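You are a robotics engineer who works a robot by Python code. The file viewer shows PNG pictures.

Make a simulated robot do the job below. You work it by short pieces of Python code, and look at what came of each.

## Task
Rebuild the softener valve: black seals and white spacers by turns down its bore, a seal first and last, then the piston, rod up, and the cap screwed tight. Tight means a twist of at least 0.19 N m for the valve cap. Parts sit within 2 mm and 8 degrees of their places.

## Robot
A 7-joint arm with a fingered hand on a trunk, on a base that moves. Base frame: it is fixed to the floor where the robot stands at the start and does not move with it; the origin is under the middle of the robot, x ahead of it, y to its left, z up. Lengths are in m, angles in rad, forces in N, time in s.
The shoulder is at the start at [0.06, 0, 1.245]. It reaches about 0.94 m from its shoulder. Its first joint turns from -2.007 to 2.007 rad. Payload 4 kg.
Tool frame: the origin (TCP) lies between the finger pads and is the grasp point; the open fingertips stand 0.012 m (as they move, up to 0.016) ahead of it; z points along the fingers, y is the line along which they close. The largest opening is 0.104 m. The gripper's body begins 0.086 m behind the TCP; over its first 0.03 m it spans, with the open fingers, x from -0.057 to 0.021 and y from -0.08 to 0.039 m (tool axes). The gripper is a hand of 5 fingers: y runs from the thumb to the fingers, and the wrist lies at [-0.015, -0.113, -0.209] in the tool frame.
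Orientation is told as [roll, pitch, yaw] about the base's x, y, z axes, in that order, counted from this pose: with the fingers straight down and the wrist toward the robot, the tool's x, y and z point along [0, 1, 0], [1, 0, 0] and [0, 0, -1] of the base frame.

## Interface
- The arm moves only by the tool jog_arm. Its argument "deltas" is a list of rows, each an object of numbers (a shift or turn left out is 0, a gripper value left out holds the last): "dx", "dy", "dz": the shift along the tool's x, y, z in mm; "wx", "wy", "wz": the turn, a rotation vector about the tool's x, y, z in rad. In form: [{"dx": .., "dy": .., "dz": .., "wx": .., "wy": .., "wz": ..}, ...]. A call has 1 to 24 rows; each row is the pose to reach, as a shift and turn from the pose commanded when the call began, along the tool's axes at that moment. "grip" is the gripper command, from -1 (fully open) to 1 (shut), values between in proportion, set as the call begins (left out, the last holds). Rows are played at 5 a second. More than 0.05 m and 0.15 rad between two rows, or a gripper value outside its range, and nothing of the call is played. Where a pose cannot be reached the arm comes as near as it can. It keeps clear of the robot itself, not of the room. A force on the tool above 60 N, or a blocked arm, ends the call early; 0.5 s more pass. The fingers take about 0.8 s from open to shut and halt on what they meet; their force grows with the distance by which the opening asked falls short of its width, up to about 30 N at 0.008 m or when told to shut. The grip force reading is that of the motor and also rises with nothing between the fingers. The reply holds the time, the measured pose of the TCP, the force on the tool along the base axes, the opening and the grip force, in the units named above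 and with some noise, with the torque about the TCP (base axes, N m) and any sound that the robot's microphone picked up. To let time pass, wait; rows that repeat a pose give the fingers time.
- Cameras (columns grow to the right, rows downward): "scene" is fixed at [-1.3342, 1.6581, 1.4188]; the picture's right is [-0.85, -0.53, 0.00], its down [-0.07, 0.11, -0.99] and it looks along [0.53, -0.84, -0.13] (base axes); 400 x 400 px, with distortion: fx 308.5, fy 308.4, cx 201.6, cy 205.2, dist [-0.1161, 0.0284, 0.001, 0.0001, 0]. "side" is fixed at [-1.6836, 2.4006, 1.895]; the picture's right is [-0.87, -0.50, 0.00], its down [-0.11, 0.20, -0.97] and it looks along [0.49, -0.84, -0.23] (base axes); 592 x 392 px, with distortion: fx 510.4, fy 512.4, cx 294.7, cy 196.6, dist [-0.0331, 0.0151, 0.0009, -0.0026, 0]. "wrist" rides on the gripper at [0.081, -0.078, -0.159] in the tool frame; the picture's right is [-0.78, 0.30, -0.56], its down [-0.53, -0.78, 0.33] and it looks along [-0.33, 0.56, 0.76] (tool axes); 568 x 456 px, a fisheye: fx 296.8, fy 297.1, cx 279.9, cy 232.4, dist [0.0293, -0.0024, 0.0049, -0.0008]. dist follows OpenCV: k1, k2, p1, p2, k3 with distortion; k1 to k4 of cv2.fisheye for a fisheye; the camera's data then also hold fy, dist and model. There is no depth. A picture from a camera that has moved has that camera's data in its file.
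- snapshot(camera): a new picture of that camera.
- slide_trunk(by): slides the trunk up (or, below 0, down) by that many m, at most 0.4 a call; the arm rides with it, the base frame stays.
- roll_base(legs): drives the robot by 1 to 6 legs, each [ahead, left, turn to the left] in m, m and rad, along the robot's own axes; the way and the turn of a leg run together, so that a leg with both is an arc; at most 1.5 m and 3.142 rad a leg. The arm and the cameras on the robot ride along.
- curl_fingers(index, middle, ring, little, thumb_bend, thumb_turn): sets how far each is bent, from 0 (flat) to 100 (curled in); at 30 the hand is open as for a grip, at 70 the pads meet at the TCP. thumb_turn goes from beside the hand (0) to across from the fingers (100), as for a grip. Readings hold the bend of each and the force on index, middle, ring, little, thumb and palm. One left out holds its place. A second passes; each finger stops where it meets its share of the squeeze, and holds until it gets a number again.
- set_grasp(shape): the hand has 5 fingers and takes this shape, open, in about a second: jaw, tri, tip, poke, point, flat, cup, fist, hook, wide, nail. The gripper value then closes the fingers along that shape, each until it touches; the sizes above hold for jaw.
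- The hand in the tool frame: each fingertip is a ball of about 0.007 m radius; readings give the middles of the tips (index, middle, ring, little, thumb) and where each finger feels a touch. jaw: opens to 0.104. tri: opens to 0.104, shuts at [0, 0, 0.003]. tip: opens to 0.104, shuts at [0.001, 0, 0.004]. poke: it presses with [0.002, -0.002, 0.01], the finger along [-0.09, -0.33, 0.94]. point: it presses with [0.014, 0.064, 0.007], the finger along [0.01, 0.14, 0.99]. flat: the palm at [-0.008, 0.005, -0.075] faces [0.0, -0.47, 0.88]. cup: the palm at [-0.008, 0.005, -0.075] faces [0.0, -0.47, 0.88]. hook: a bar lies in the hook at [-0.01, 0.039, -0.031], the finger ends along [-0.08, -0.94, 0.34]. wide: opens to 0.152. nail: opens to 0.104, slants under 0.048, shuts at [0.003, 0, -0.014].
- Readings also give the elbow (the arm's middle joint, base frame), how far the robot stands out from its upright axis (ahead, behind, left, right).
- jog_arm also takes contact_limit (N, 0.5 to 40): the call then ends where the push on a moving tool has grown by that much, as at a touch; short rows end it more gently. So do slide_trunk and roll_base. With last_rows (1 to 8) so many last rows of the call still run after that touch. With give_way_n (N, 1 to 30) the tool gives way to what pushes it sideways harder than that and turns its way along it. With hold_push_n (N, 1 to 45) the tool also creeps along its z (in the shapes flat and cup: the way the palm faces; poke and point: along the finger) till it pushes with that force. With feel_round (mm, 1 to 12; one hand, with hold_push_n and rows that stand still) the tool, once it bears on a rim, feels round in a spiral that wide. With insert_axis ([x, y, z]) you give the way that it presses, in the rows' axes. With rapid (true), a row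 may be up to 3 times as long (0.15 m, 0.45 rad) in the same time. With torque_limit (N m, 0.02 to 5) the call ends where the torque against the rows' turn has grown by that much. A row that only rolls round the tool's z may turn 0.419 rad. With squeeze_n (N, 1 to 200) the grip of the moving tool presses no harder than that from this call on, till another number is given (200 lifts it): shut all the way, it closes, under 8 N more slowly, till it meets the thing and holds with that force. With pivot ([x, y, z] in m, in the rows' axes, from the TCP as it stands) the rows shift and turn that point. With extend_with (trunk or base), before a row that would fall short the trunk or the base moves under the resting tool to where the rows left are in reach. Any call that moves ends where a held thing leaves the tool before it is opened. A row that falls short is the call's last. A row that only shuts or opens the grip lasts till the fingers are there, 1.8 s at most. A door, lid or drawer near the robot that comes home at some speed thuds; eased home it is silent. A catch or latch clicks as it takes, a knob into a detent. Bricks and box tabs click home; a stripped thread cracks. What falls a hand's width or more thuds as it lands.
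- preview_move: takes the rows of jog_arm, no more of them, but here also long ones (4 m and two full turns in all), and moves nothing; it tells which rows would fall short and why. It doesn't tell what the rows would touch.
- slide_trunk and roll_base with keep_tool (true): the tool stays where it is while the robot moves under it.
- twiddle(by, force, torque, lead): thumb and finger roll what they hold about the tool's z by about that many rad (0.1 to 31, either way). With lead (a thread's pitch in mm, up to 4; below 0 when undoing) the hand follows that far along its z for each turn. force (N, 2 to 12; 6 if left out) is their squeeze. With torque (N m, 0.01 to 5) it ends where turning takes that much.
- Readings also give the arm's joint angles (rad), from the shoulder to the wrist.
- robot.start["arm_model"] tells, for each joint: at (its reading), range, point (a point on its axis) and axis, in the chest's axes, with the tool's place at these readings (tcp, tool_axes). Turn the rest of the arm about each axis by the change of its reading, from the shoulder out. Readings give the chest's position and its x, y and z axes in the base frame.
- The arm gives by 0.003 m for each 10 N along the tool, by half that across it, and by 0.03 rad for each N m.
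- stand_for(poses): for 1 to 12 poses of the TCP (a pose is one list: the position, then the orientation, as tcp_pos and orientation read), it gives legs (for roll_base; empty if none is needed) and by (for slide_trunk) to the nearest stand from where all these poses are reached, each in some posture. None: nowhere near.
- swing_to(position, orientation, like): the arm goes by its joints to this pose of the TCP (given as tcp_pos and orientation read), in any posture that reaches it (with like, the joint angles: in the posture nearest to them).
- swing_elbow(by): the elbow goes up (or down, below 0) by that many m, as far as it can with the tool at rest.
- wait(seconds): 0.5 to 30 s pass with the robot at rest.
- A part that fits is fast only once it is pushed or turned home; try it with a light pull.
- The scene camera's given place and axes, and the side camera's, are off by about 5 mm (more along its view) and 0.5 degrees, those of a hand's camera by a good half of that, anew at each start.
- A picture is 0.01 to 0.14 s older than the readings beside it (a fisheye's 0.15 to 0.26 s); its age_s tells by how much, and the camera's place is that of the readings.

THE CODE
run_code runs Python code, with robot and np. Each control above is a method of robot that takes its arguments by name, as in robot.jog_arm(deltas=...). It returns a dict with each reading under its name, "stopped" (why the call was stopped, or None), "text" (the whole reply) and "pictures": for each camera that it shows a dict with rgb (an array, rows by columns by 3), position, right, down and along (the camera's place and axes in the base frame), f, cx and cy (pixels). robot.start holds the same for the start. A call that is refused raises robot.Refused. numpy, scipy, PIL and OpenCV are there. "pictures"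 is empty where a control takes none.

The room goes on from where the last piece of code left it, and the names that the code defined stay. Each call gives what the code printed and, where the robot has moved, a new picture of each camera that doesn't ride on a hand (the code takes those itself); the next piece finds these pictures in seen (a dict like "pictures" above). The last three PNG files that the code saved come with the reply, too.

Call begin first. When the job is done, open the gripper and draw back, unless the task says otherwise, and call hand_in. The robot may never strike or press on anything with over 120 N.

Request:
begin()

```text
The code runs in /workdir/runs/start0.
clock: 0.0
tcp_pos: [0.3335, -0.2736, 1.1928]
orientation: [-0.001, 0.0, 0.0]
wrist_force: [0.2, 0.5, -0.1]
moment: [0.0, -0.01, -0.01]
width: 0.1038
grasp_force: 0.1
shape: jaw
bend: [30.0, 30.0, 30.0, 30.0, 30.0, 97.0]
finger forces: [0.0, 0.0, 0.1, 0.0, 0.0, 0.0]
fingertips: [[0.0061, 0.0579, 0.0026], [-0.0111, 0.0589, 0.0042], [-0.0281, 0.0592, 0.0003], [-0.043, 0.0576, -0.0183], [0.0006, -0.0588, 0.0011]]
joint angles: [0.483, 0.126, -0.621, 2.044, 0.883, 0.876, -1.637]
elbow: [0.0974, -0.0184, 1.5931]
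trunk travel left (down, up): [-0.825, 0.165]
robot x, y, heading: [0.001, 0.0027, 0.001]
stands out: [0.409, 0.276, 0.276, 0.336]
chest position: [0.0002, -0.0002, 1.2454]
chest axes: [[1.0, 0.0, -0.0005], [0.0, 1.0, 0.0], [0.0005, 0.0, 1.0]]
at 0 s; pictures: scene, side
```

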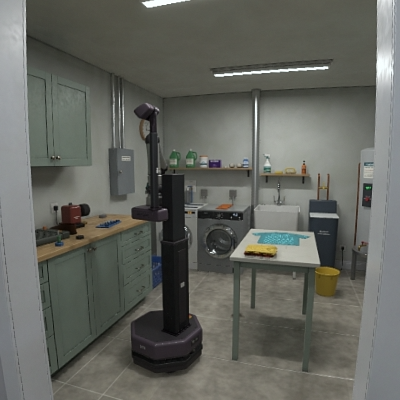

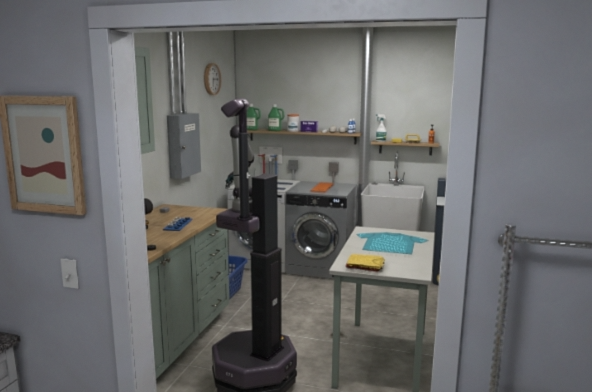

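```python
from PIL import Image
import cv2, json
print({k:(v if k not in('pictures',) else list(v.keys())) for k,v in robot.start.items()})
r=robot.snapshot(camera='wrist')
print(r.keys())
p=r['pictures']['wrist']
print({k:v for k,v in p.items() if k!='rgb'})
Image.fromarray(p['rgb']).resize((1136,912),Image.LANCZOS).save('w.png')
s=robot.start['pictures']['scene']
print({k:v for k,v in s.items() if k!='rgb'})
Image.fromarray(s['rgb'][170:290,20:180]).resize((1120,840),Image.LANCZOS).save('s.png')
```

```text
{'stopped': None, 'text': 'clock: 0.0\ntcp_pos: [0.3335, -0.2736, 1.1928]\norientation: [-0.001, 0.0, 0.0]\nwrist_force: [0.2, 0.5, -0.1]\nmoment: [0.0, -0.01, -0.01]\nwidth: 0.1038\ngrasp_force: 0.1\nshape: jaw\nbend: [30.0, 30.0, 30.0, 30.0, 30.0, 97.0]\nfinger forces: [0.0, 0.0, 0.1, 0.0, 0.0, 0.0]\nfingertips: [[0.0061, 0.0579, 0.0026], [-0.0111, 0.0589, 0.0042], [-0.0281, 0.0592, 0.0003], [-0.043, 0.0576, -0.0183], [0.0006, -0.0588, 0.0011]]\njoint angles: [0.483, 0.126, -0.621, 2.044, 0.883, 0.876, -1.637]\nelbow: [0.0974, -0.0184, 1.5931]\ntrunk travel left (down, up): [-0.825, 0.165]\nrobot x, y, heading: [0.001, 0.0027, 0.001]\nstands out: [0.409, 0.276, 0.276, 0.336]\nchest position: [0.0002, -0.0002, 1.2454]\nchest axes: [[1.0, 0.0, -0.0005], [0.0, 1.0, 0.0], [0.0005, 0.0, 1.0]]', 'clock': 0.0, 'tcp_pos': [0.3335, -0.2736, 1.1928], 'orientation': [-0.001, 0.0, 0.0], 'wrist_force': [0.2, 0.5, -0.1], 'moment': [0.0, -0.01, -0.01], 'width': 0.1038, 'grasp_force': 0.1, 'shape': 'jaw', 'bend': [30.0, 30.0, 30.0, 30.0, 30.0, 97.0], 'finger forces': [0.0, 0.0, 0.1, 0.0, 0.0, 0.0], 'fingertips': [[0.0061, 0.0579, 0.0026], [-0.0111, 0.0589, 0.0042], [-0.0281, 0.0592, 0.0003], [-0.043, 0.0576, -0.0183], [0.0006, -0.0588, 0.0011]], 'joint angles': [0.483, 0.126, -0.621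, 2.044, 0.883, 0.876, -1.637], 'elbow': [0.0974, -0.0184, 1.5931], 'trunk travel left (down, up)': [-0.825, 0.165], 'robot x, y, heading': [0.001, 0.0027, 0.001], 'stands out': [0.409, 0.276, 0.276, 0.336], 'chest position': [0.0002, -0.0002, 1.2454], 'chest axes': [[1.0, 0.0, -0.0005], [0.0, 1.0, 0.0], [0.0005, 0.0, 1.0]], 'pictures': ['scene', 'wrist', 'side'], 'arm_model': {'at': [0.48415, 0.12514, -0.62116, 2.04326, 0.88226, 0.87563, -1.63764], 'range': [[-1.95477, 1.95477], [-0.31416, 2.70526], [-2.56563, 2.56563], [0.03491, 2.6529], [-2.86234, 2.86234], [-2.00713, 2.00713], [-3.00197, 3.00197]], 'point': [[0.0594, 0.0, -0.0999], [0.0593, 0.0001, 0.0001], [0.0709, -0.006, 0.1043], [0.0978, -0.0203, 0.3474], [0.1364, -0.1061, 0.2868], [0.2184, -0.2886, 0.1578], [0.2606, -0.2886, 0.1019]], 'axis': [[0.0005, 0.0, -1.0], [0.4654, 0.8851, 0.0002], [0.11, -0.0581, 0.9922], [0.8896, 0.451, -0.0722], [0.3446, -0.7666, -0.5417], [0.7966, -0.0664, 0.6008], [0.6021, -0.0006, -0.7984]], 'slides': [False, False, False, False, False, False, False], 'tcp': [0.332, -0.2737, -0.0514], 'tool_axes': [[0.0001, 1.0, -0.0006], [1.0, -0.0001, 0.0004], [0.0004, -0.0006, -1.0]]}}
dict_keys(['stopped', 'text', 'taken', 'pictures'])
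{'position': array([ 0.255 , -0.1929,  1.3524]), 'right': array([ 0.2974, -0.775 ,  0.5575]), 'down': array([-0.7768, -0.5359, -0.3307]), 'along': array([ 0.5551, -0.3347, -0.7614]), 'f': 296.8, 'cx': 279.9, 'cy': 232.4, 'fy': 297.1, 'dist': array([ 0.0293, -0.0024,  0.0049, -0.0008]), 'model': 'fisheye', 'age_s': 0.243}
{'position': array([-1.3342,  1.6581,  1.4188]), 'right': array([-0.8475, -0.5307,  0.    ]), 'down': array([-0.0699,  0.1117, -0.9913]), 'along': array([ 0.5261, -0.8401, -0.1318]), 'f': 308.5, 'cx': 201.6, 'cy': 205.2, 'fy': 308.4, 'dist': array([-1.161e-01,  2.840e-02,  1.000e-03,  1.000e-04,  0.000e+00]), 'model': 'radial', 'age_s': 0.078}
at 0 s; pictures: w.png, s.png
```

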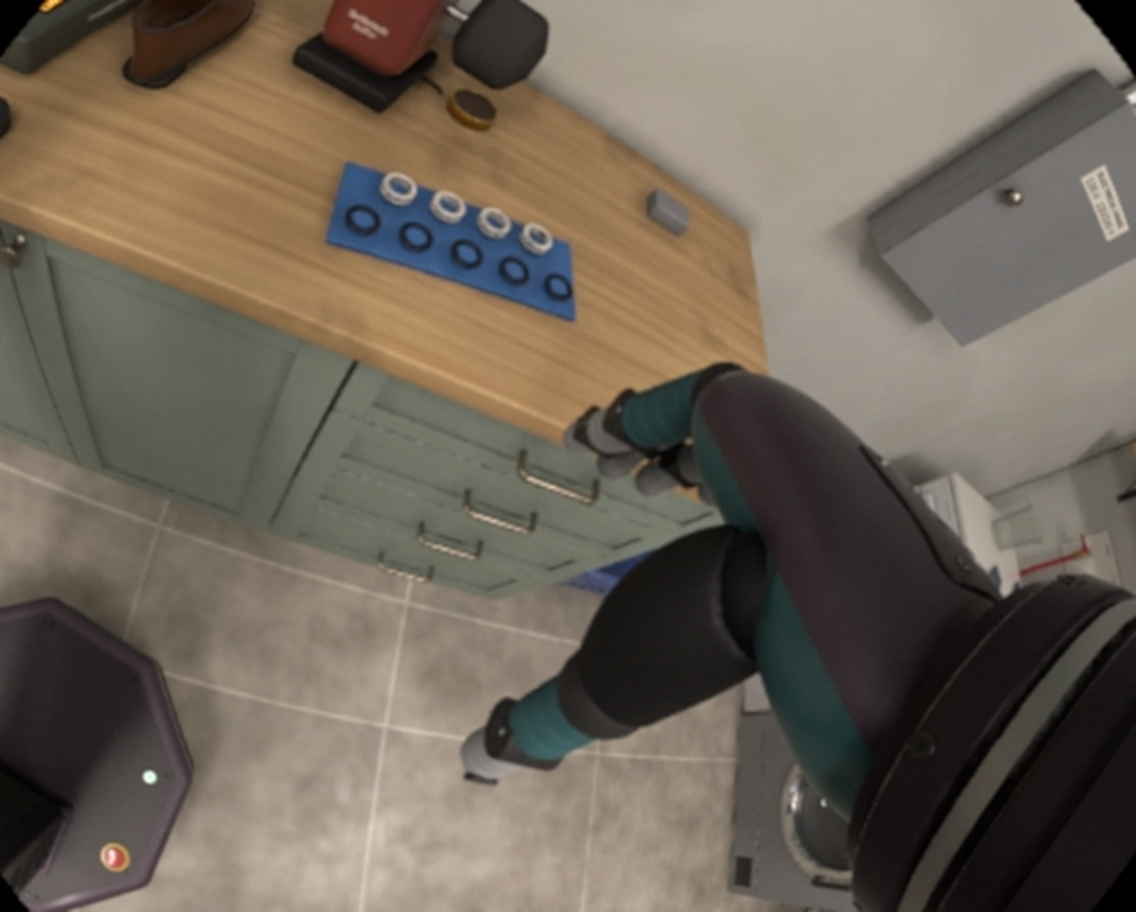

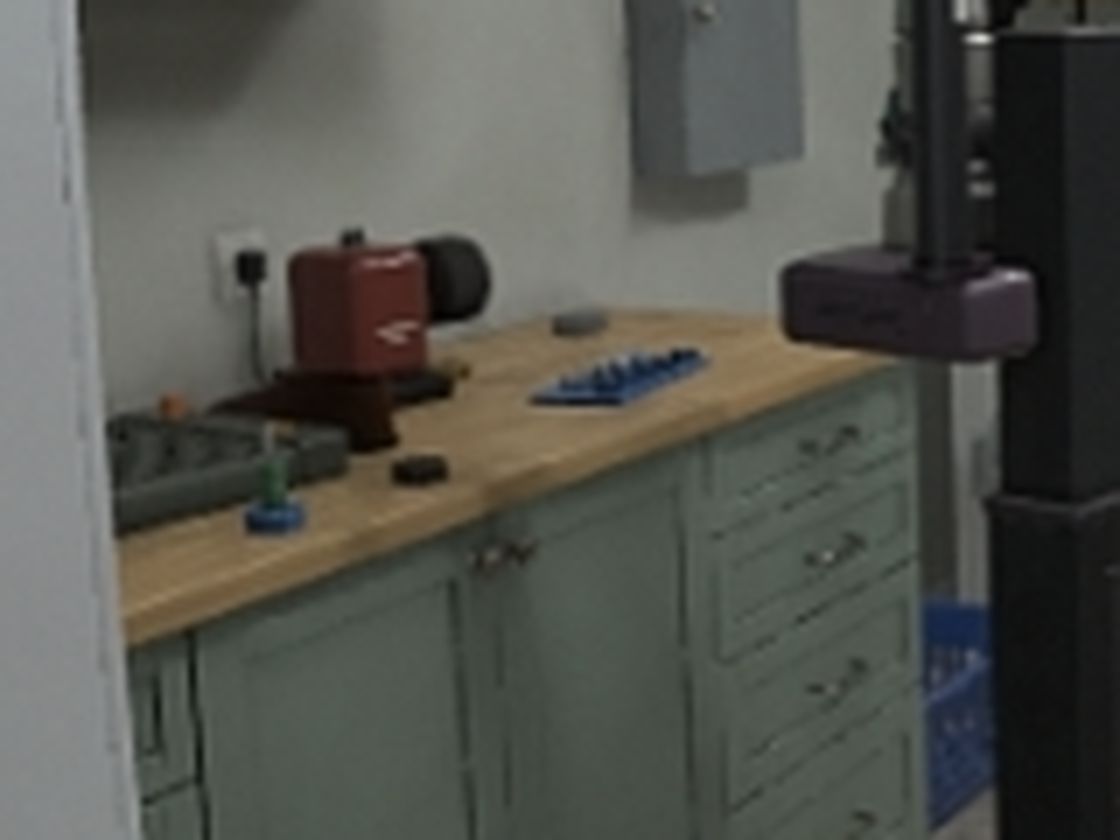

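```python
from scipy.spatial.transform import Rotation as Ro
import pickle, time
R0=np.array([[0,1,0],[1,0,0],[0,0,-1.]]).T
def o2R(o): return Ro.from_euler('xyz',o).as_matrix()@R0
def R2o(R): return Ro.from_matrix(R@R0.T).as_euler('xyz')
def camR(p):
    M=np.array([p['right'],p['down'],p['along']]).T
    u,_,vt=np.linalg.svd(M); return u@vt
def KD(p):
    return np.array([[p['f'],0,p['cx']],[0,p.get('fy',p['f']),p['cy']],[0,0,1.]]),np.array(p['dist'],float)
def rays(p,uv):
    uv=np.array(uv,float).reshape(-1,1,2);K,D=KD(p)
    if p['model']=='fisheye':
        x=(uv[:,0,0]-K[0,2])/K[0,0];y=(uv[:,0,1]-K[1,2])/K[1,1];td=np.hypot(x,y);t=td.copy()
        for _ in range(12):
            t=t-(t*(1+D[0]*t**2+D[1]*t**4+D[2]*t**6+D[3]*t**8)-td)/(1+3*D[0]*t**2+5*D[1]*t**4+7*D[2]*t**6+9*D[3]*t**8)
        s=np.sin(t)/np.maximum(td,1e-9);d=np.c_[x*s,y*s,np.cos(t)]
    else:
        n=cv2.undistortPoints(uv,K,D).reshape(-1,2);d=np.c_[n,np.ones(len(n))];d/=np.linalg.norm(d,axis=1)[:,None]
    return d@camR(p).T
def proj(p,X):
    X=np.array(X,float).reshape(-1,3);c=(X-p['position'])@camR(p);K,D=KD(p)
    if p['model']=='fisheye':
        r=np.hypot(c[:,0],c[:,1]);t=np.arctan2(r,c[:,2]);td=t*(1+D[0]*t**2+D[1]*t**4+D[2]*t**6+D[3]*t**8)
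        s=td/np.maximum(r,1e-9);return np.c_[K[0,0]*c[:,0]*s+K[0,2],K[1,1]*c[:,1]*s+K[1,2]]
    return cv2.projectPoints(c,np.zeros(3),np.zeros(3),K,D)[0].reshape(-1,2)
def onz(p,uv,z):
    d=rays(p,uv);return p['position']+d*((z-p['position'][2])/d[:,2])[:,None]
def tri(obs):
    A=np.zeros((3,3));b=np.zeros(3)
    for p,uv in obs:
        d=rays(p,uv)[0];M=np.eye(3)-np.outer(d,d);A+=M;b+=M@p['position']
    X=np.linalg.solve(A,b);return X,[np.round(proj(p,X)[0]-uv,1) for p,uv in obs]
def crop(p,box,name,k=None):
    im=p['rgb'] if isinstance(p,dict) else p
    x0,y0,x1,y1=box;k=k or max(1,int(1000/max(x1-x0,y1-y0)))
    Image.fromarray(im).crop(box).resize(((x1-x0)*k,(y1-y0)*k),Image.BICUBIC).save(name);return k
np.set_printoptions(precision=4,suppress=True,linewidth=150)
w0=p
sc=robot.start['pictures']['scene'];sd=robot.start['pictures']['side']
print(tri([(w0,[279,144]),(sc,[20+690/7,170+357/7])]))
print(tri([(w0,[164,122]),(sc,[20+622/7,170+404/7])]))
crop(sc,(220,140,380,300),'a.png');crop(sd,(130,140,290,300),'b.png');crop(sd,(320,100,480,300),'c.png')
```

```text
(array([ 0.8051, -0.3077,  0.8962]), [array([ 0.2, -1.4]), array([0.3, 0.2])])
(array([ 0.6646, -0.0713,  0.8867]), [array([ 0.4, -3.8]), array([0.8, 0.6])])
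at 0 s; pictures: a.png, b.png, c.png
```

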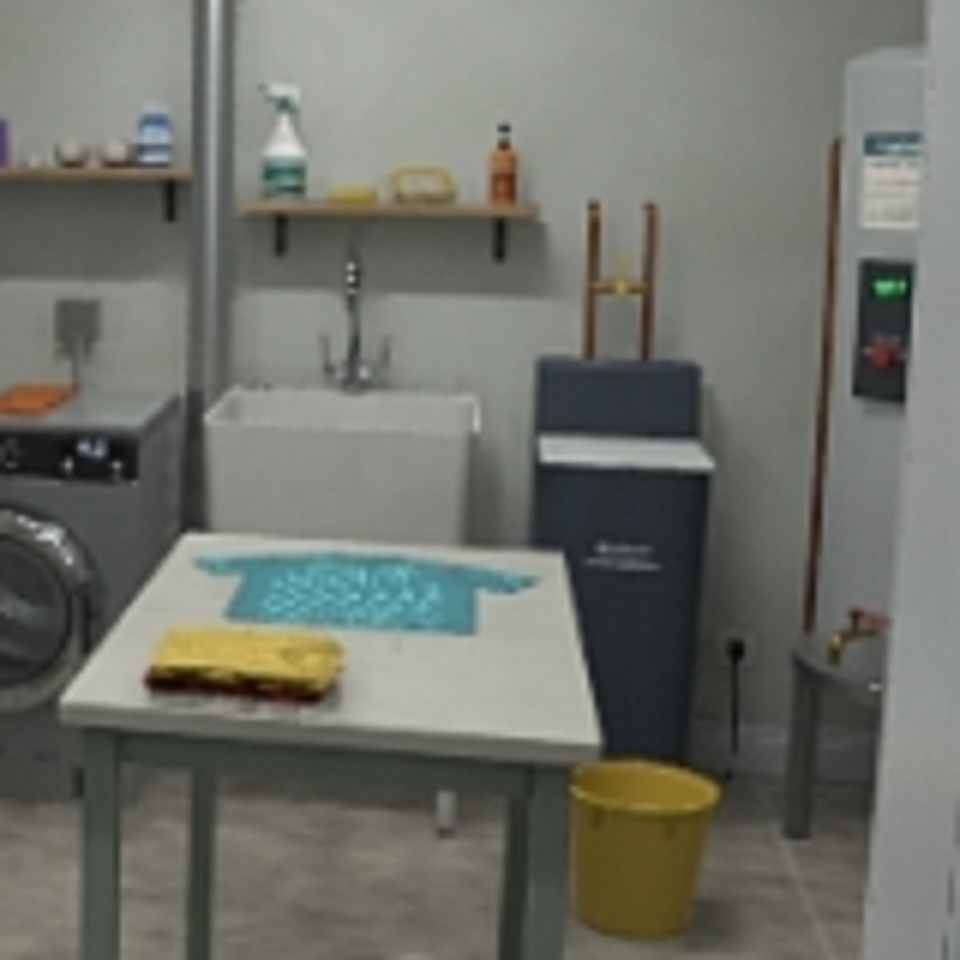

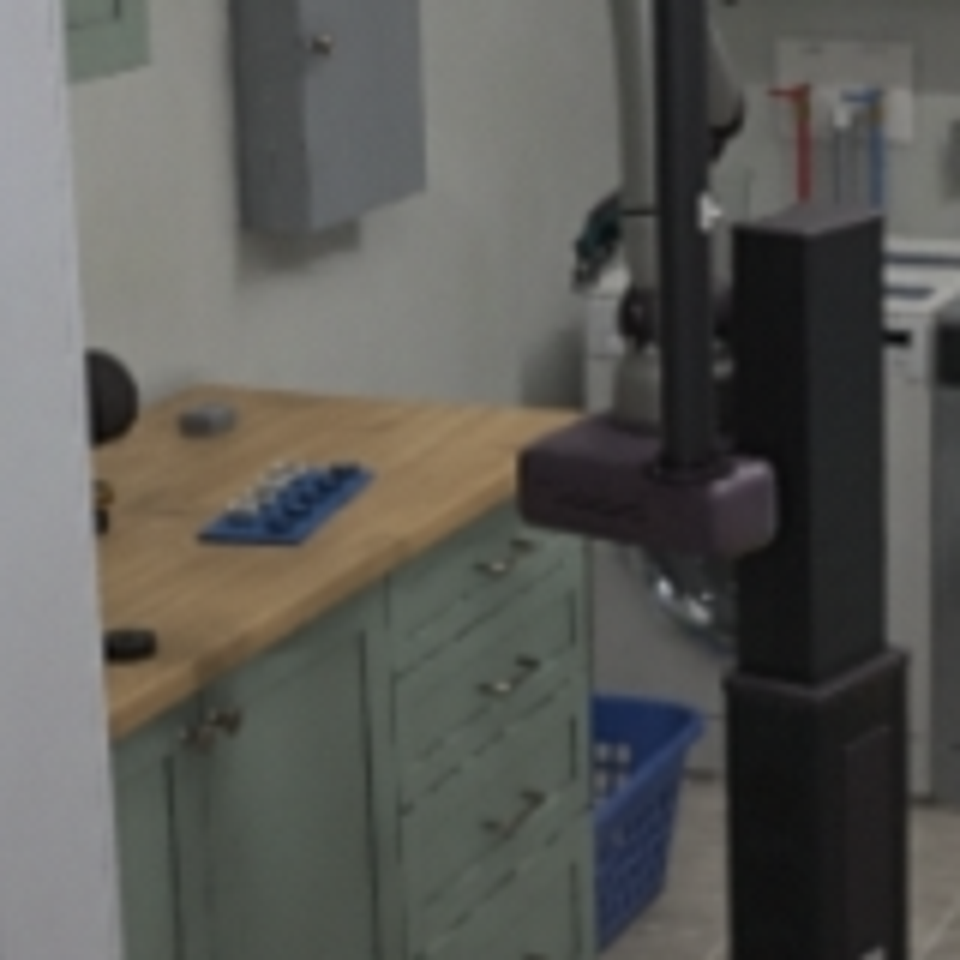

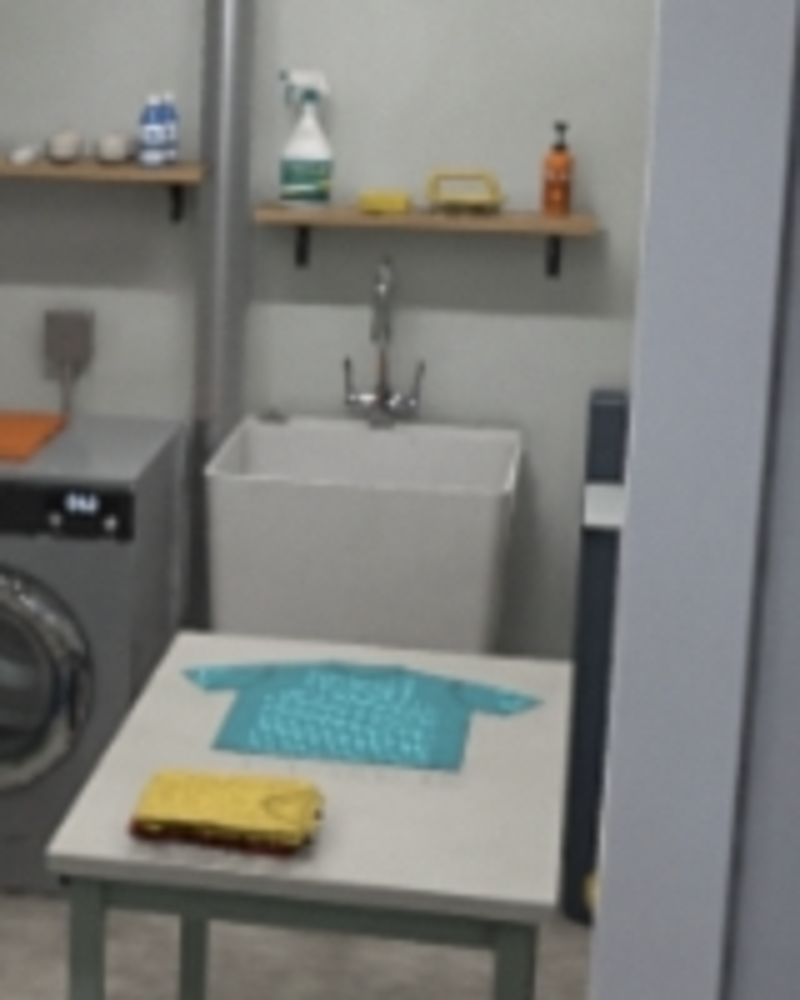

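```python
last=dict(robot.start)
LOG=[]
def upd(r):
    global last
    if 'tcp_pos' in r: last=r
    return r
def pose(r=None):
    r=r or last; return np.array(r['tcp_pos']),o2R(r['orientation'])
def brief(r):
    print('t',r['clock'],'p',r['tcp_pos'],'o',r['orientation'],'F',r['wrist_force'],'M',r['moment'],'w',r['width'],'gf',r['grasp_force'],'ff',r['finger forces'],'STOP:' if r['stopped'] else '',r['stopped'] or '')
    known=('clock','tcp_pos','orientation','wrist_force','moment','width','grasp_force','shape','bend','finger forces','fingertips','joint angles','elbow','trunk travel','robot x','stands out','chest')
    for l in r['text'].split('\n'):
        if not l.startswith(known): print('   |',l)
def mkrows(p0,Ra,p1,Rb,step=0.04,astep=0.12,nmin=1):
    d=Ra.T@(np.array(p1)-p0);w=Ro.from_matrix(Ra.T@Rb).as_rotvec()
    n=max(nmin,int(np.ceil(np.linalg.norm(d)/step)),int(np.ceil(np.linalg.norm(w)/astep)))
    return [dict(zip(('dx','dy','dz','wx','wy','wz'),map(float,np.r_[d*1000*i/n,w*i/n]))) for i in range(1,n+1)]
def goto(p1,Rb=None,step=0.04,astep=0.12,quiet=False,**kw):
    p0,Ra=pose()
    if Rb is None: Rb=Ra
    elif np.size(Rb)==3: Rb=o2R(Rb)
    rows=mkrows(p0,Ra,p1,Rb,step,astep)
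    if len(rows)>24: raise Exception('too long %d'%len(rows))
    r=upd(robot.jog_arm(deltas=rows,**kw))
    if not quiet or r['stopped']: brief(r)
    return r
def snap(name=None,k=2):
    r=robot.snapshot(camera='wrist');p=r['pictures']['wrist'];p=dict(p);p['tcp']=pose()
    if name: Image.fromarray(p['rgb']).resize((568*k,456*k),Image.BICUBIC).save(name)
    return p
p0,Ra=pose()
rows=mkrows(p0,Ra,[0.42,0.1,1.22],o2R([0,0,0.9]))
print(robot.preview_move(deltas=rows)['text'])
```

```text
every row is in reach
fingertips at the last pose, as now bent (base frame): [[0.451, 0.149, 1.218], [0.464, 0.139, 1.217], [0.478, 0.129, 1.221], [0.488, 0.118, 1.24], [0.382, 0.054, 1.219]]
at 0 s; pictures: scene, side
```

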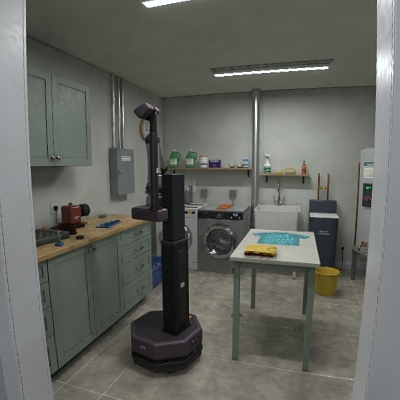

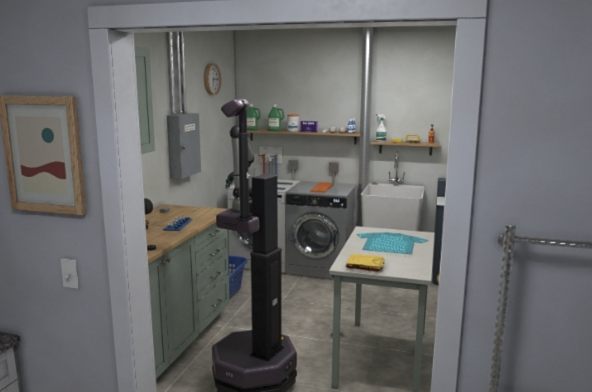

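```python
r=goto([0.42,0.1,1.22],[0,0,0.9]);print(r['joint angles'],r['elbow'],list(r['pictures']))
robot.wait(seconds=0.5)
w1=snap('w.png')
```

```text
t 3.6 p [0.4209, 0.0969, 1.2233] o [0.006, -0.001, 0.896] F [0.1, 0.2, 0.4] M [0.01, -0.02, -0.04] w 0.1037 gf 0.0 ff [0.0, 0.0, 0.0, 0.0, 0.1, 0.0]  
   | joints allow a turn about the tool's z of: [0.524, -2.967]
[-0.051, -0.026, -0.058, 2.08, 0.726, 0.798, -1.346] [0.0521, 0.0016, 1.596] []
at 4 s; pictures: scene, side, w.png
```

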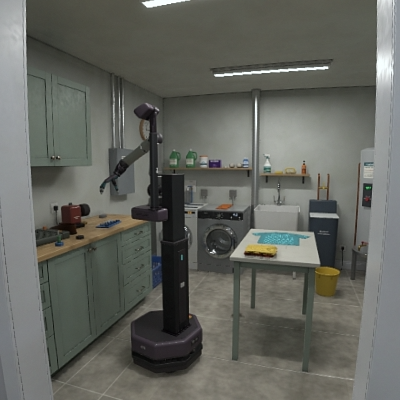

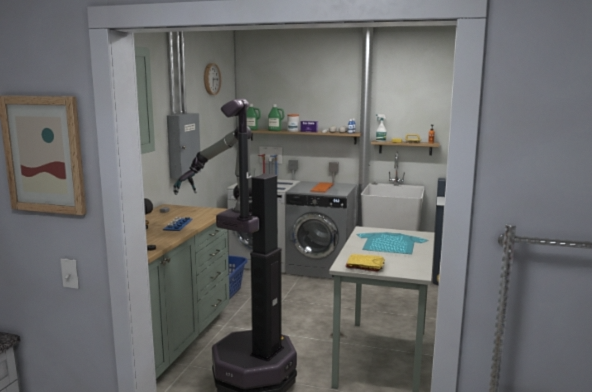

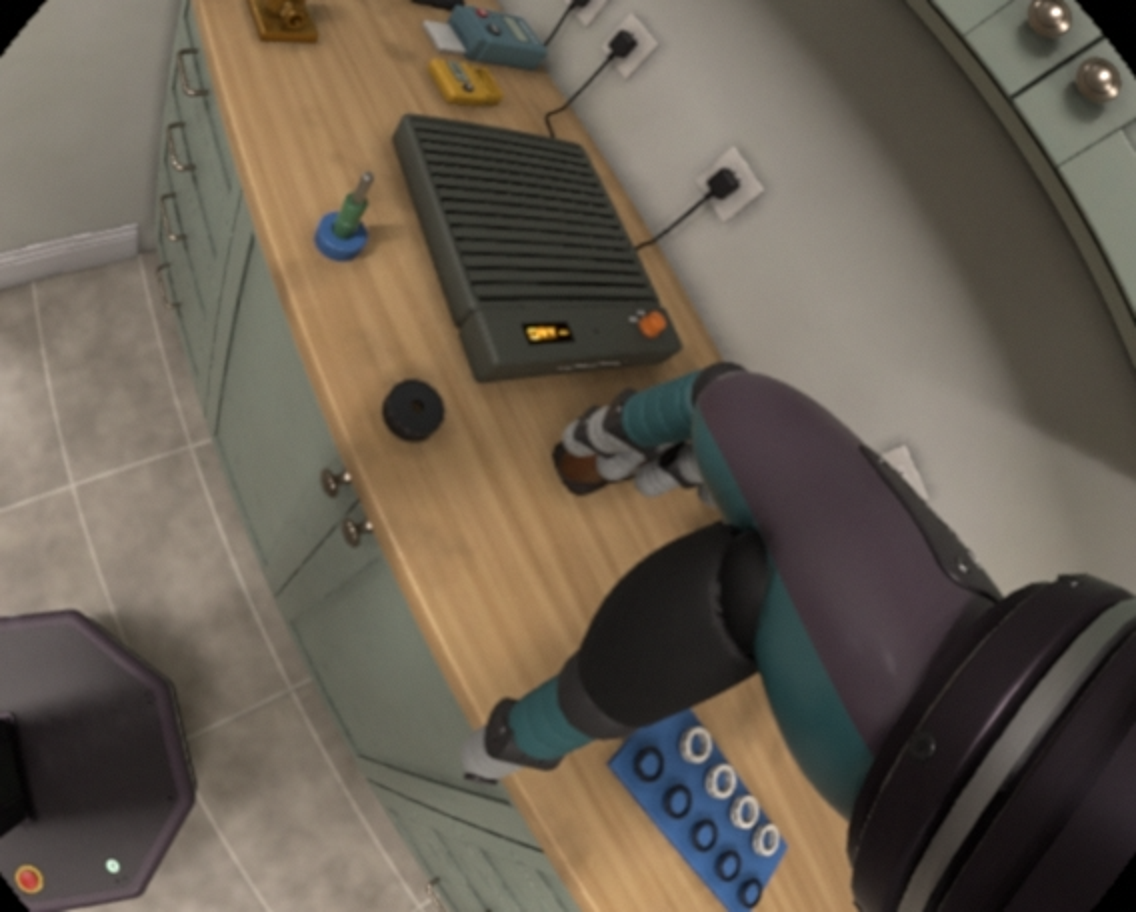

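```python
z=0.89
for n,uv in dict(cap=[413,412],piston=[342,238],valve=[285,25],e1=[203,0],e2=[290,290],e3=[400,560],e4=[600,900],seal1=[648,765],seal5=[750,892],sp1=[696,746],sp4=[766,841],wall1=[552,85],wall2=[720,360],dry1=[478,380],dry2=[396,140]).items():
    print(n,onz(w1,np.array(uv)/2,z))
for n,uv in dict(e1=[0,200],e2=[560,420],corner=[750,232],seal1=[362,220],seal5=[558,287]).items():
    print(n,onz(w0,np.array(uv)/2,z))
print(tri([(w0,[181,110]),(w1,[324,382.5])]),tri([(w0,[279,143.5]),(w1,[375,446])]))
print(tri([(w1,[206.5,206]),(sc,[20+420/7,170+470/7])]))
crop(w1,(100,0,220,140),'a.png')
```

```text
cap [[0.5411 0.2993 0.89  ]]
piston [[0.4924 0.5079 0.89  ]]
valve [[0.4282 0.9142 0.89  ]]
e1 [[0.3037 0.9488 0.89  ]]
e2 [[0.4307 0.4349 0.89  ]]
e3 [[0.4985 0.1584 0.89  ]]
e4 [[ 0.606  -0.2168  0.89  ]]
seal1 [[ 0.7096 -0.1056  0.89  ]]
seal5 [[ 0.8133 -0.3314  0.89  ]]
sp1 [[ 0.785  -0.1136  0.89  ]]
sp4 [[ 0.8631 -0.2833  0.89  ]]
wall1 [[0.9126 0.9509 0.89  ]]
wall2 [[1.0657 0.3824 0.89  ]]
dry1 [[0.6231 0.3347 0.89  ]]
dry2 [[0.5791 0.6883 0.89  ]]
e1 [[0.4812 0.2034 0.89  ]]
e2 [[ 0.6405 -0.3779  0.89  ]]
corner [[ 1.3264 -0.6006  0.89  ]]
seal1 [[ 0.7068 -0.0853  0.89  ]]
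seal5 [[ 0.8095 -0.31    0.89  ]]
(array([ 0.6811, -0.0925,  0.9204]), [array([ 1.1, -1. ]), array([-1.5,  0.1])]) (array([ 0.7783, -0.3035,  0.9199]), [array([ 1. , -0.9]), array([-1.3,  0.1])])
(array([0.5454, 0.3039, 0.896 ]), [array([ 2.7, -3.5]), array([1.1, 0.6])])
at 4 s; pictures: a.png
```

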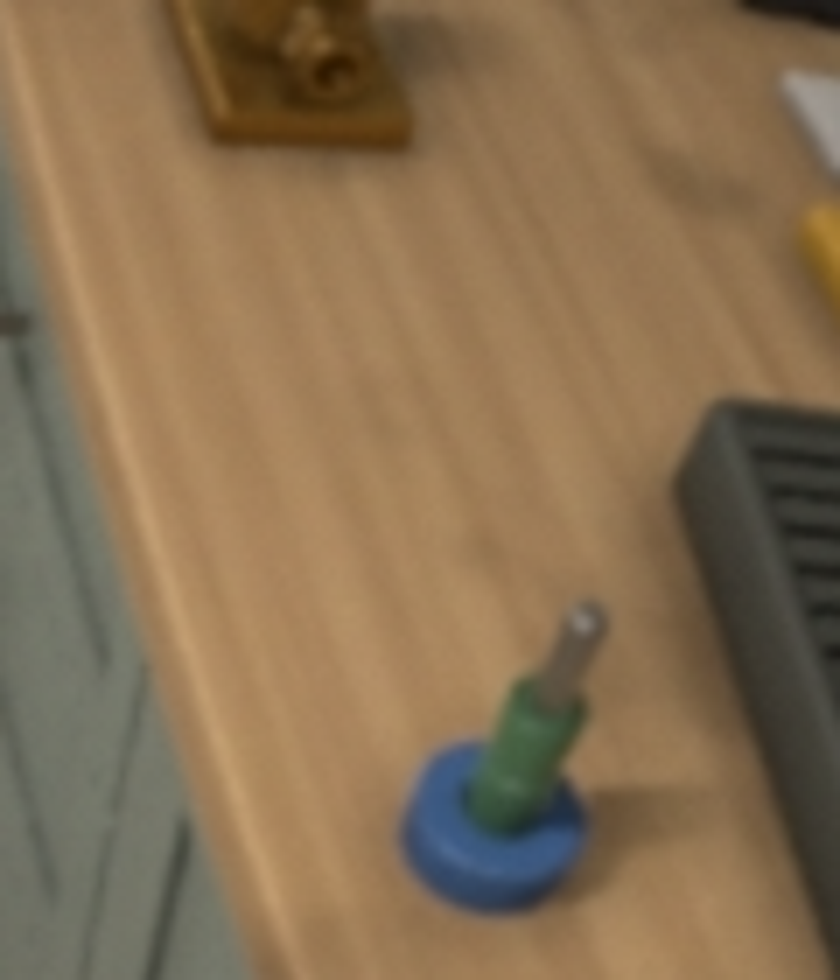

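```python
for n,uv in dict(floorcorner=[140,255],floorwall=[0,290],base1=[195,790],base2=[170,680]).items():
    print(n,onz(w1,np.array(uv)/2,0))
for n,uv in dict(leg1=[235,360],leg2=[306,370],leg3=[253,309],cab=[52,372],cab2=[150,290]).items():
    print(n,onz(sc,np.array(uv),0))
r=goto([0.30,0.52,1.2],[0,0,1.45]);print(r['joint angles'],r['elbow'])
robot.wait(seconds=0.5)
w2=snap('w.png')
```

```text
floorcorner [[0.2307 1.1711 0.    ]]
floorwall [[-0.1425  1.0669  0.    ]]
base1 [[ 0.251  -0.1335  0.    ]]
base2 [[0.2521 0.1043 0.    ]]
leg1 [[-0.4629 -0.196   0.    ]]
leg2 [[-0.9471 -0.3404  0.    ]]
leg3 [[-0.2524 -1.0308  0.    ]]
cab [[0.5346 0.6392 0.    ]]
cab2 [[ 0.9297 -0.8468  0.    ]]
t 7.1 p [0.297, 0.5222, 1.1938] o [-0.005, 0.007, 1.452] F [0.1, -0.2, -0.3] M [0.0, -0.02, 0.0] w 0.1037 gf 0.1 ff [0.0, 0.0, 0.0, 0.0, 0.0, 0.0]  
   | joints allow a turn about the tool's z of: [1.047, -1.92]
[-0.824, 0.478, 0.304, 1.56, 0.185, 0.527, -0.534] [0.1704, 0.1176, 1.5562]
at 8 s; pictures: scene, side, w.png
```

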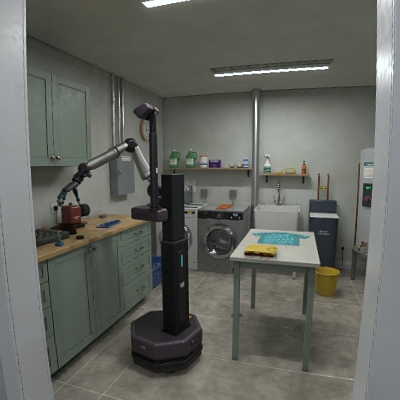

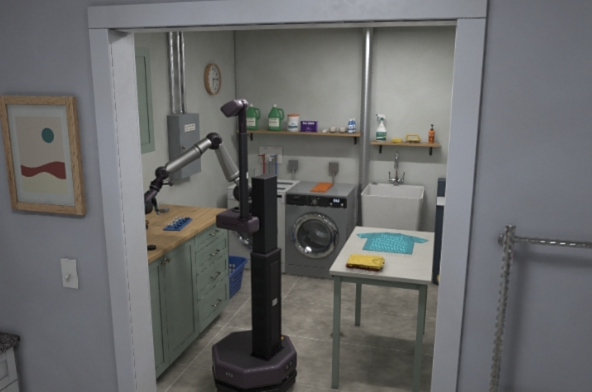

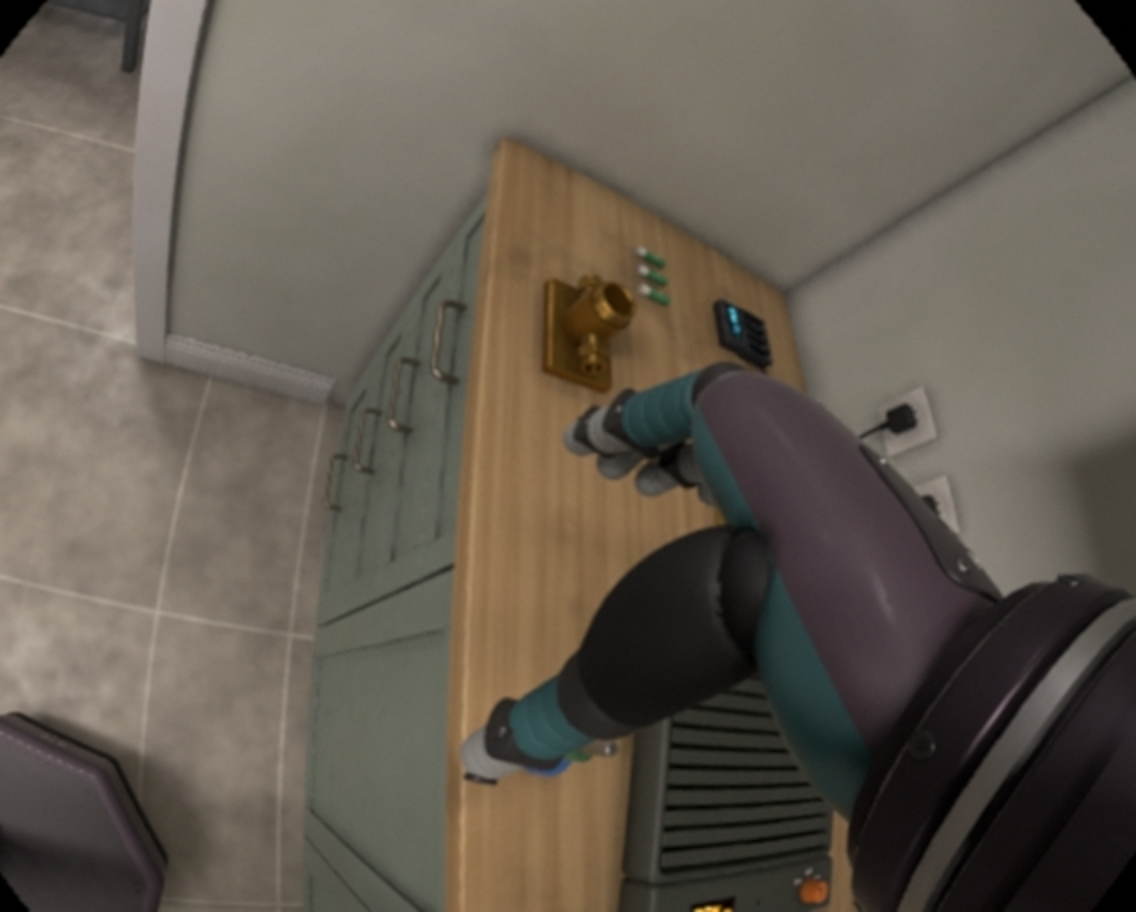

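```python
print(tri([(w1,[158,20.5]),(w2,[305,195])]),tri([(w1,[130.5,20]),(w2,[272,185.5])]))
r=goto([0.40,0.0,1.2],[0,0,0.3]);print(r['joint angles'],r['elbow'])
r=upd(robot.roll_base(legs=[[0,0,0.254],[0.1,0.55,0]]));print(r['text'])
robot.wait(seconds=0.5)
w3=snap('w.png')
```

```text
(array([0.4762, 0.8731, 0.9029]), [array([ 1.8, -1.2]), array([-2.6,  0.4])]) (array([0.396 , 0.8503, 0.9003]), [array([ 1.1, -0.6]), array([-1.5,  0.1])])
t 11.4 p [0.4018, 0.0006, 1.1992] o [0.004, 0.0, 0.3] F [0.5, 1.5, 0.7] M [-0.01, -0.03, 0.01] w 0.1037 gf 0.1 ff [0.0, 0.1, 0.0, 0.0, 0.0, 0.0]  
   | joints allow a turn about the tool's z of: [0.175, -3.491]
[-0.141, -0.171, -0.316, 2.281, 0.518, 0.494, -0.878] [0.0026, -0.0088, 1.5926]
clock: 15.7
tcp_pos: [0.3545, 0.6422, 1.1987]
orientation: [0.005, -0.003, 0.543]
wrist_force: [-0.1, 0.3, 0.5]
moment: [0.0, 0.03, 0.01]
width: 0.1037
grasp_force: 0.1
shape: jaw
bend: [30.0, 30.0, 30.0, 30.0, 30.0, 97.0]
finger forces: [0.0, 0.0, 0.1, 0.0, 0.0, 0.1]
fingertips: [[0.0061, 0.0579, 0.0026], [-0.0111, 0.0589, 0.0042], [-0.0281, 0.0592, 0.0003], [-0.043, 0.0576, -0.0183], [0.0006, -0.0588, 0.0011]]
joint angles: [-0.141, -0.171, -0.314, 2.281, 0.517, 0.494, -0.874]
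elbow: [-0.0299, 0.5377, 1.591]
trunk travel left (down, up): [-0.825, 0.165]
robot x, y, heading: [-0.0336, 0.5398, 0.243]
stands out: [0.48, 0.276, 0.276, 0.276]
chest position: [-0.0366, 0.5438, 1.2444]
chest axes: [[0.9706, 0.2409, -0.0004], [-0.2409, 0.9706, -0.0007], [0.0003, 0.0008, 1.0]]
at 16 s; pictures: scene, side, w.png
```

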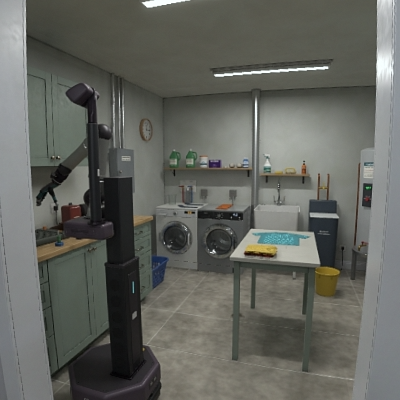

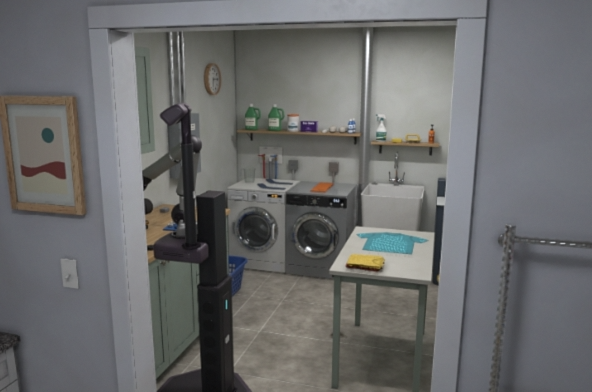

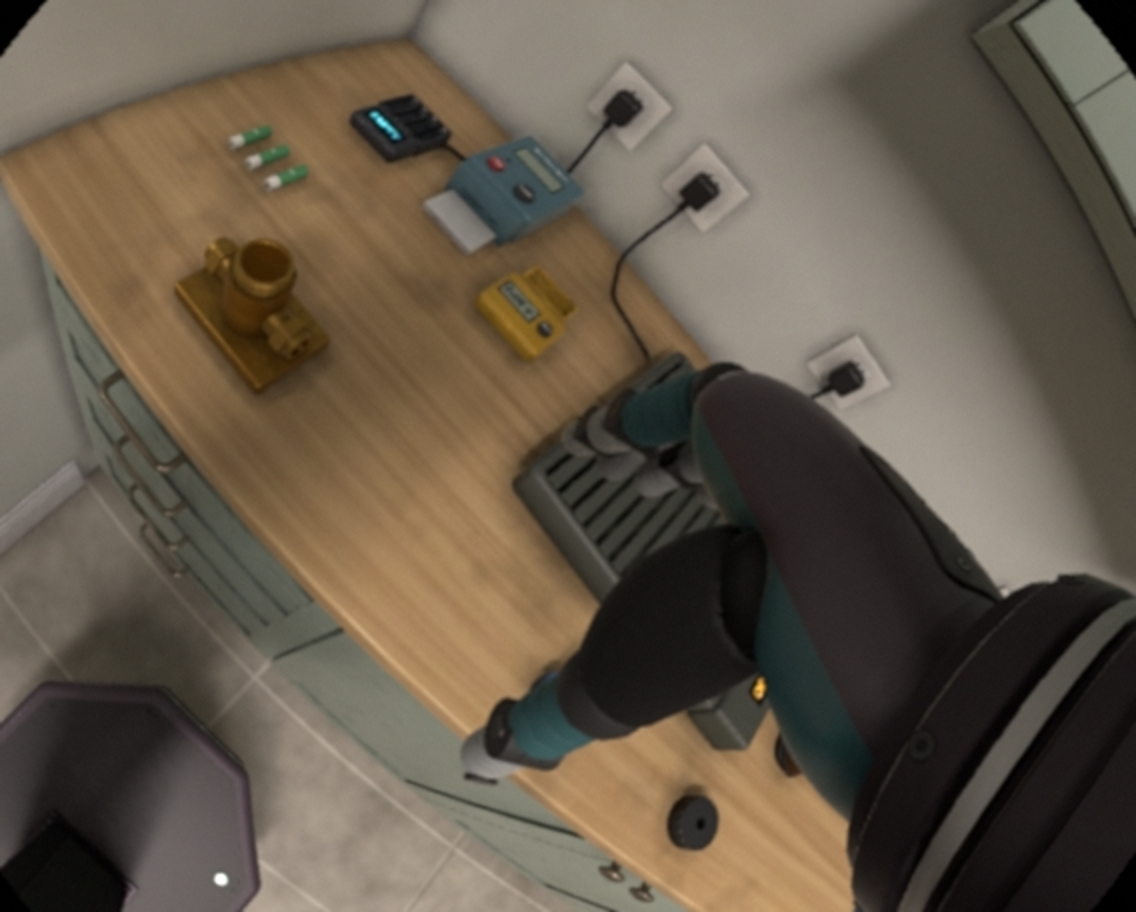

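```python
X,e=tri([(w2,[307.5,151]),(w3,[133,132.5])]);print(X,e)
print(tri([(w2,[305,195]),(w3,[164,171])]),tri([(w2,[272,185.5]),(w3,[129,196])]))
CAM=np.array([0.081,-0.078,-0.159])
Vm=X.copy()
def camat(c,o):
    R=o2R(o);return np.array(c)-R@CAM
tp=camat(Vm+[0,0,0.24],[0,0,0.6]);print(tp)
print(robot.preview_move(deltas=mkrows(*pose(),tp,o2R([0,0,0.6])))['text'])
```

```text
[0.4169 0.9132 0.9829] [array([-0.5, -0.3]), array([ 0.7, -0.2])]
(array([0.469 , 0.8633, 0.9185]), [array([-1.5, -0.8]), array([ 2. , -0.6])]) (array([0.3945, 0.8468, 0.9071]), [array([-0.8, -0.5]), array([ 1.1, -0.3])])
[0.527  0.8904 1.0639]
every row is in reach
fingertips at the last pose, as now bent (base frame): [[0.571, 0.928, 1.06], [0.581, 0.914, 1.059], [0.591, 0.9, 1.063], [0.598, 0.887, 1.082], [0.478, 0.857, 1.061]]
at 16 s; pictures: scene, side
```

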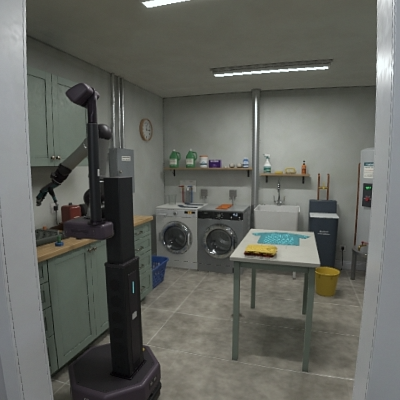

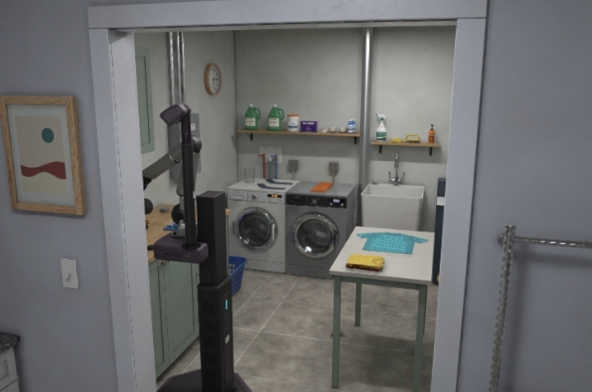

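```python
def look(c,o,name=None,quiet=False):
    r=goto(camat(c,o),o,quiet=quiet)
    r=upd(robot.wait(seconds=0.6))
    return snap(name)
def cropat(p,X,h,name,k=None):
    u,v=proj(p,X)[0];box=(int(u)-h,int(v)-h,int(u)+h,int(v)+h);k=crop(p,box,name,k);print(name,'box',box,'k',k);return box,k
v1=look(Vm+[0,0,0.21],[0,0,0.6],'w.png');print(last['joint angles'],last['elbow'])
cropat(v1,Vm,80,'a.png')
```

```text
t 18.7 p [0.5303, 0.8935, 1.0343] o [0.002, 0.004, 0.6] F [0.7, 0.1, -0.2] M [0.01, -0.02, -0.01] w 0.1037 gf 0.2 ff [0.0, 0.1, 0.0, 0.0, 0.1, 0.0]  
   | joints allow a turn about the tool's z of: [2.443, -2.269]
[-0.45, 0.794, -0.204, 1.578, 0.864, 0.195, -0.805] [0.2172, 0.717, 1.4885]
a.png box (16, 267, 176, 427) k 6
at 19 s; pictures: scene, side, w.png, a.png
```

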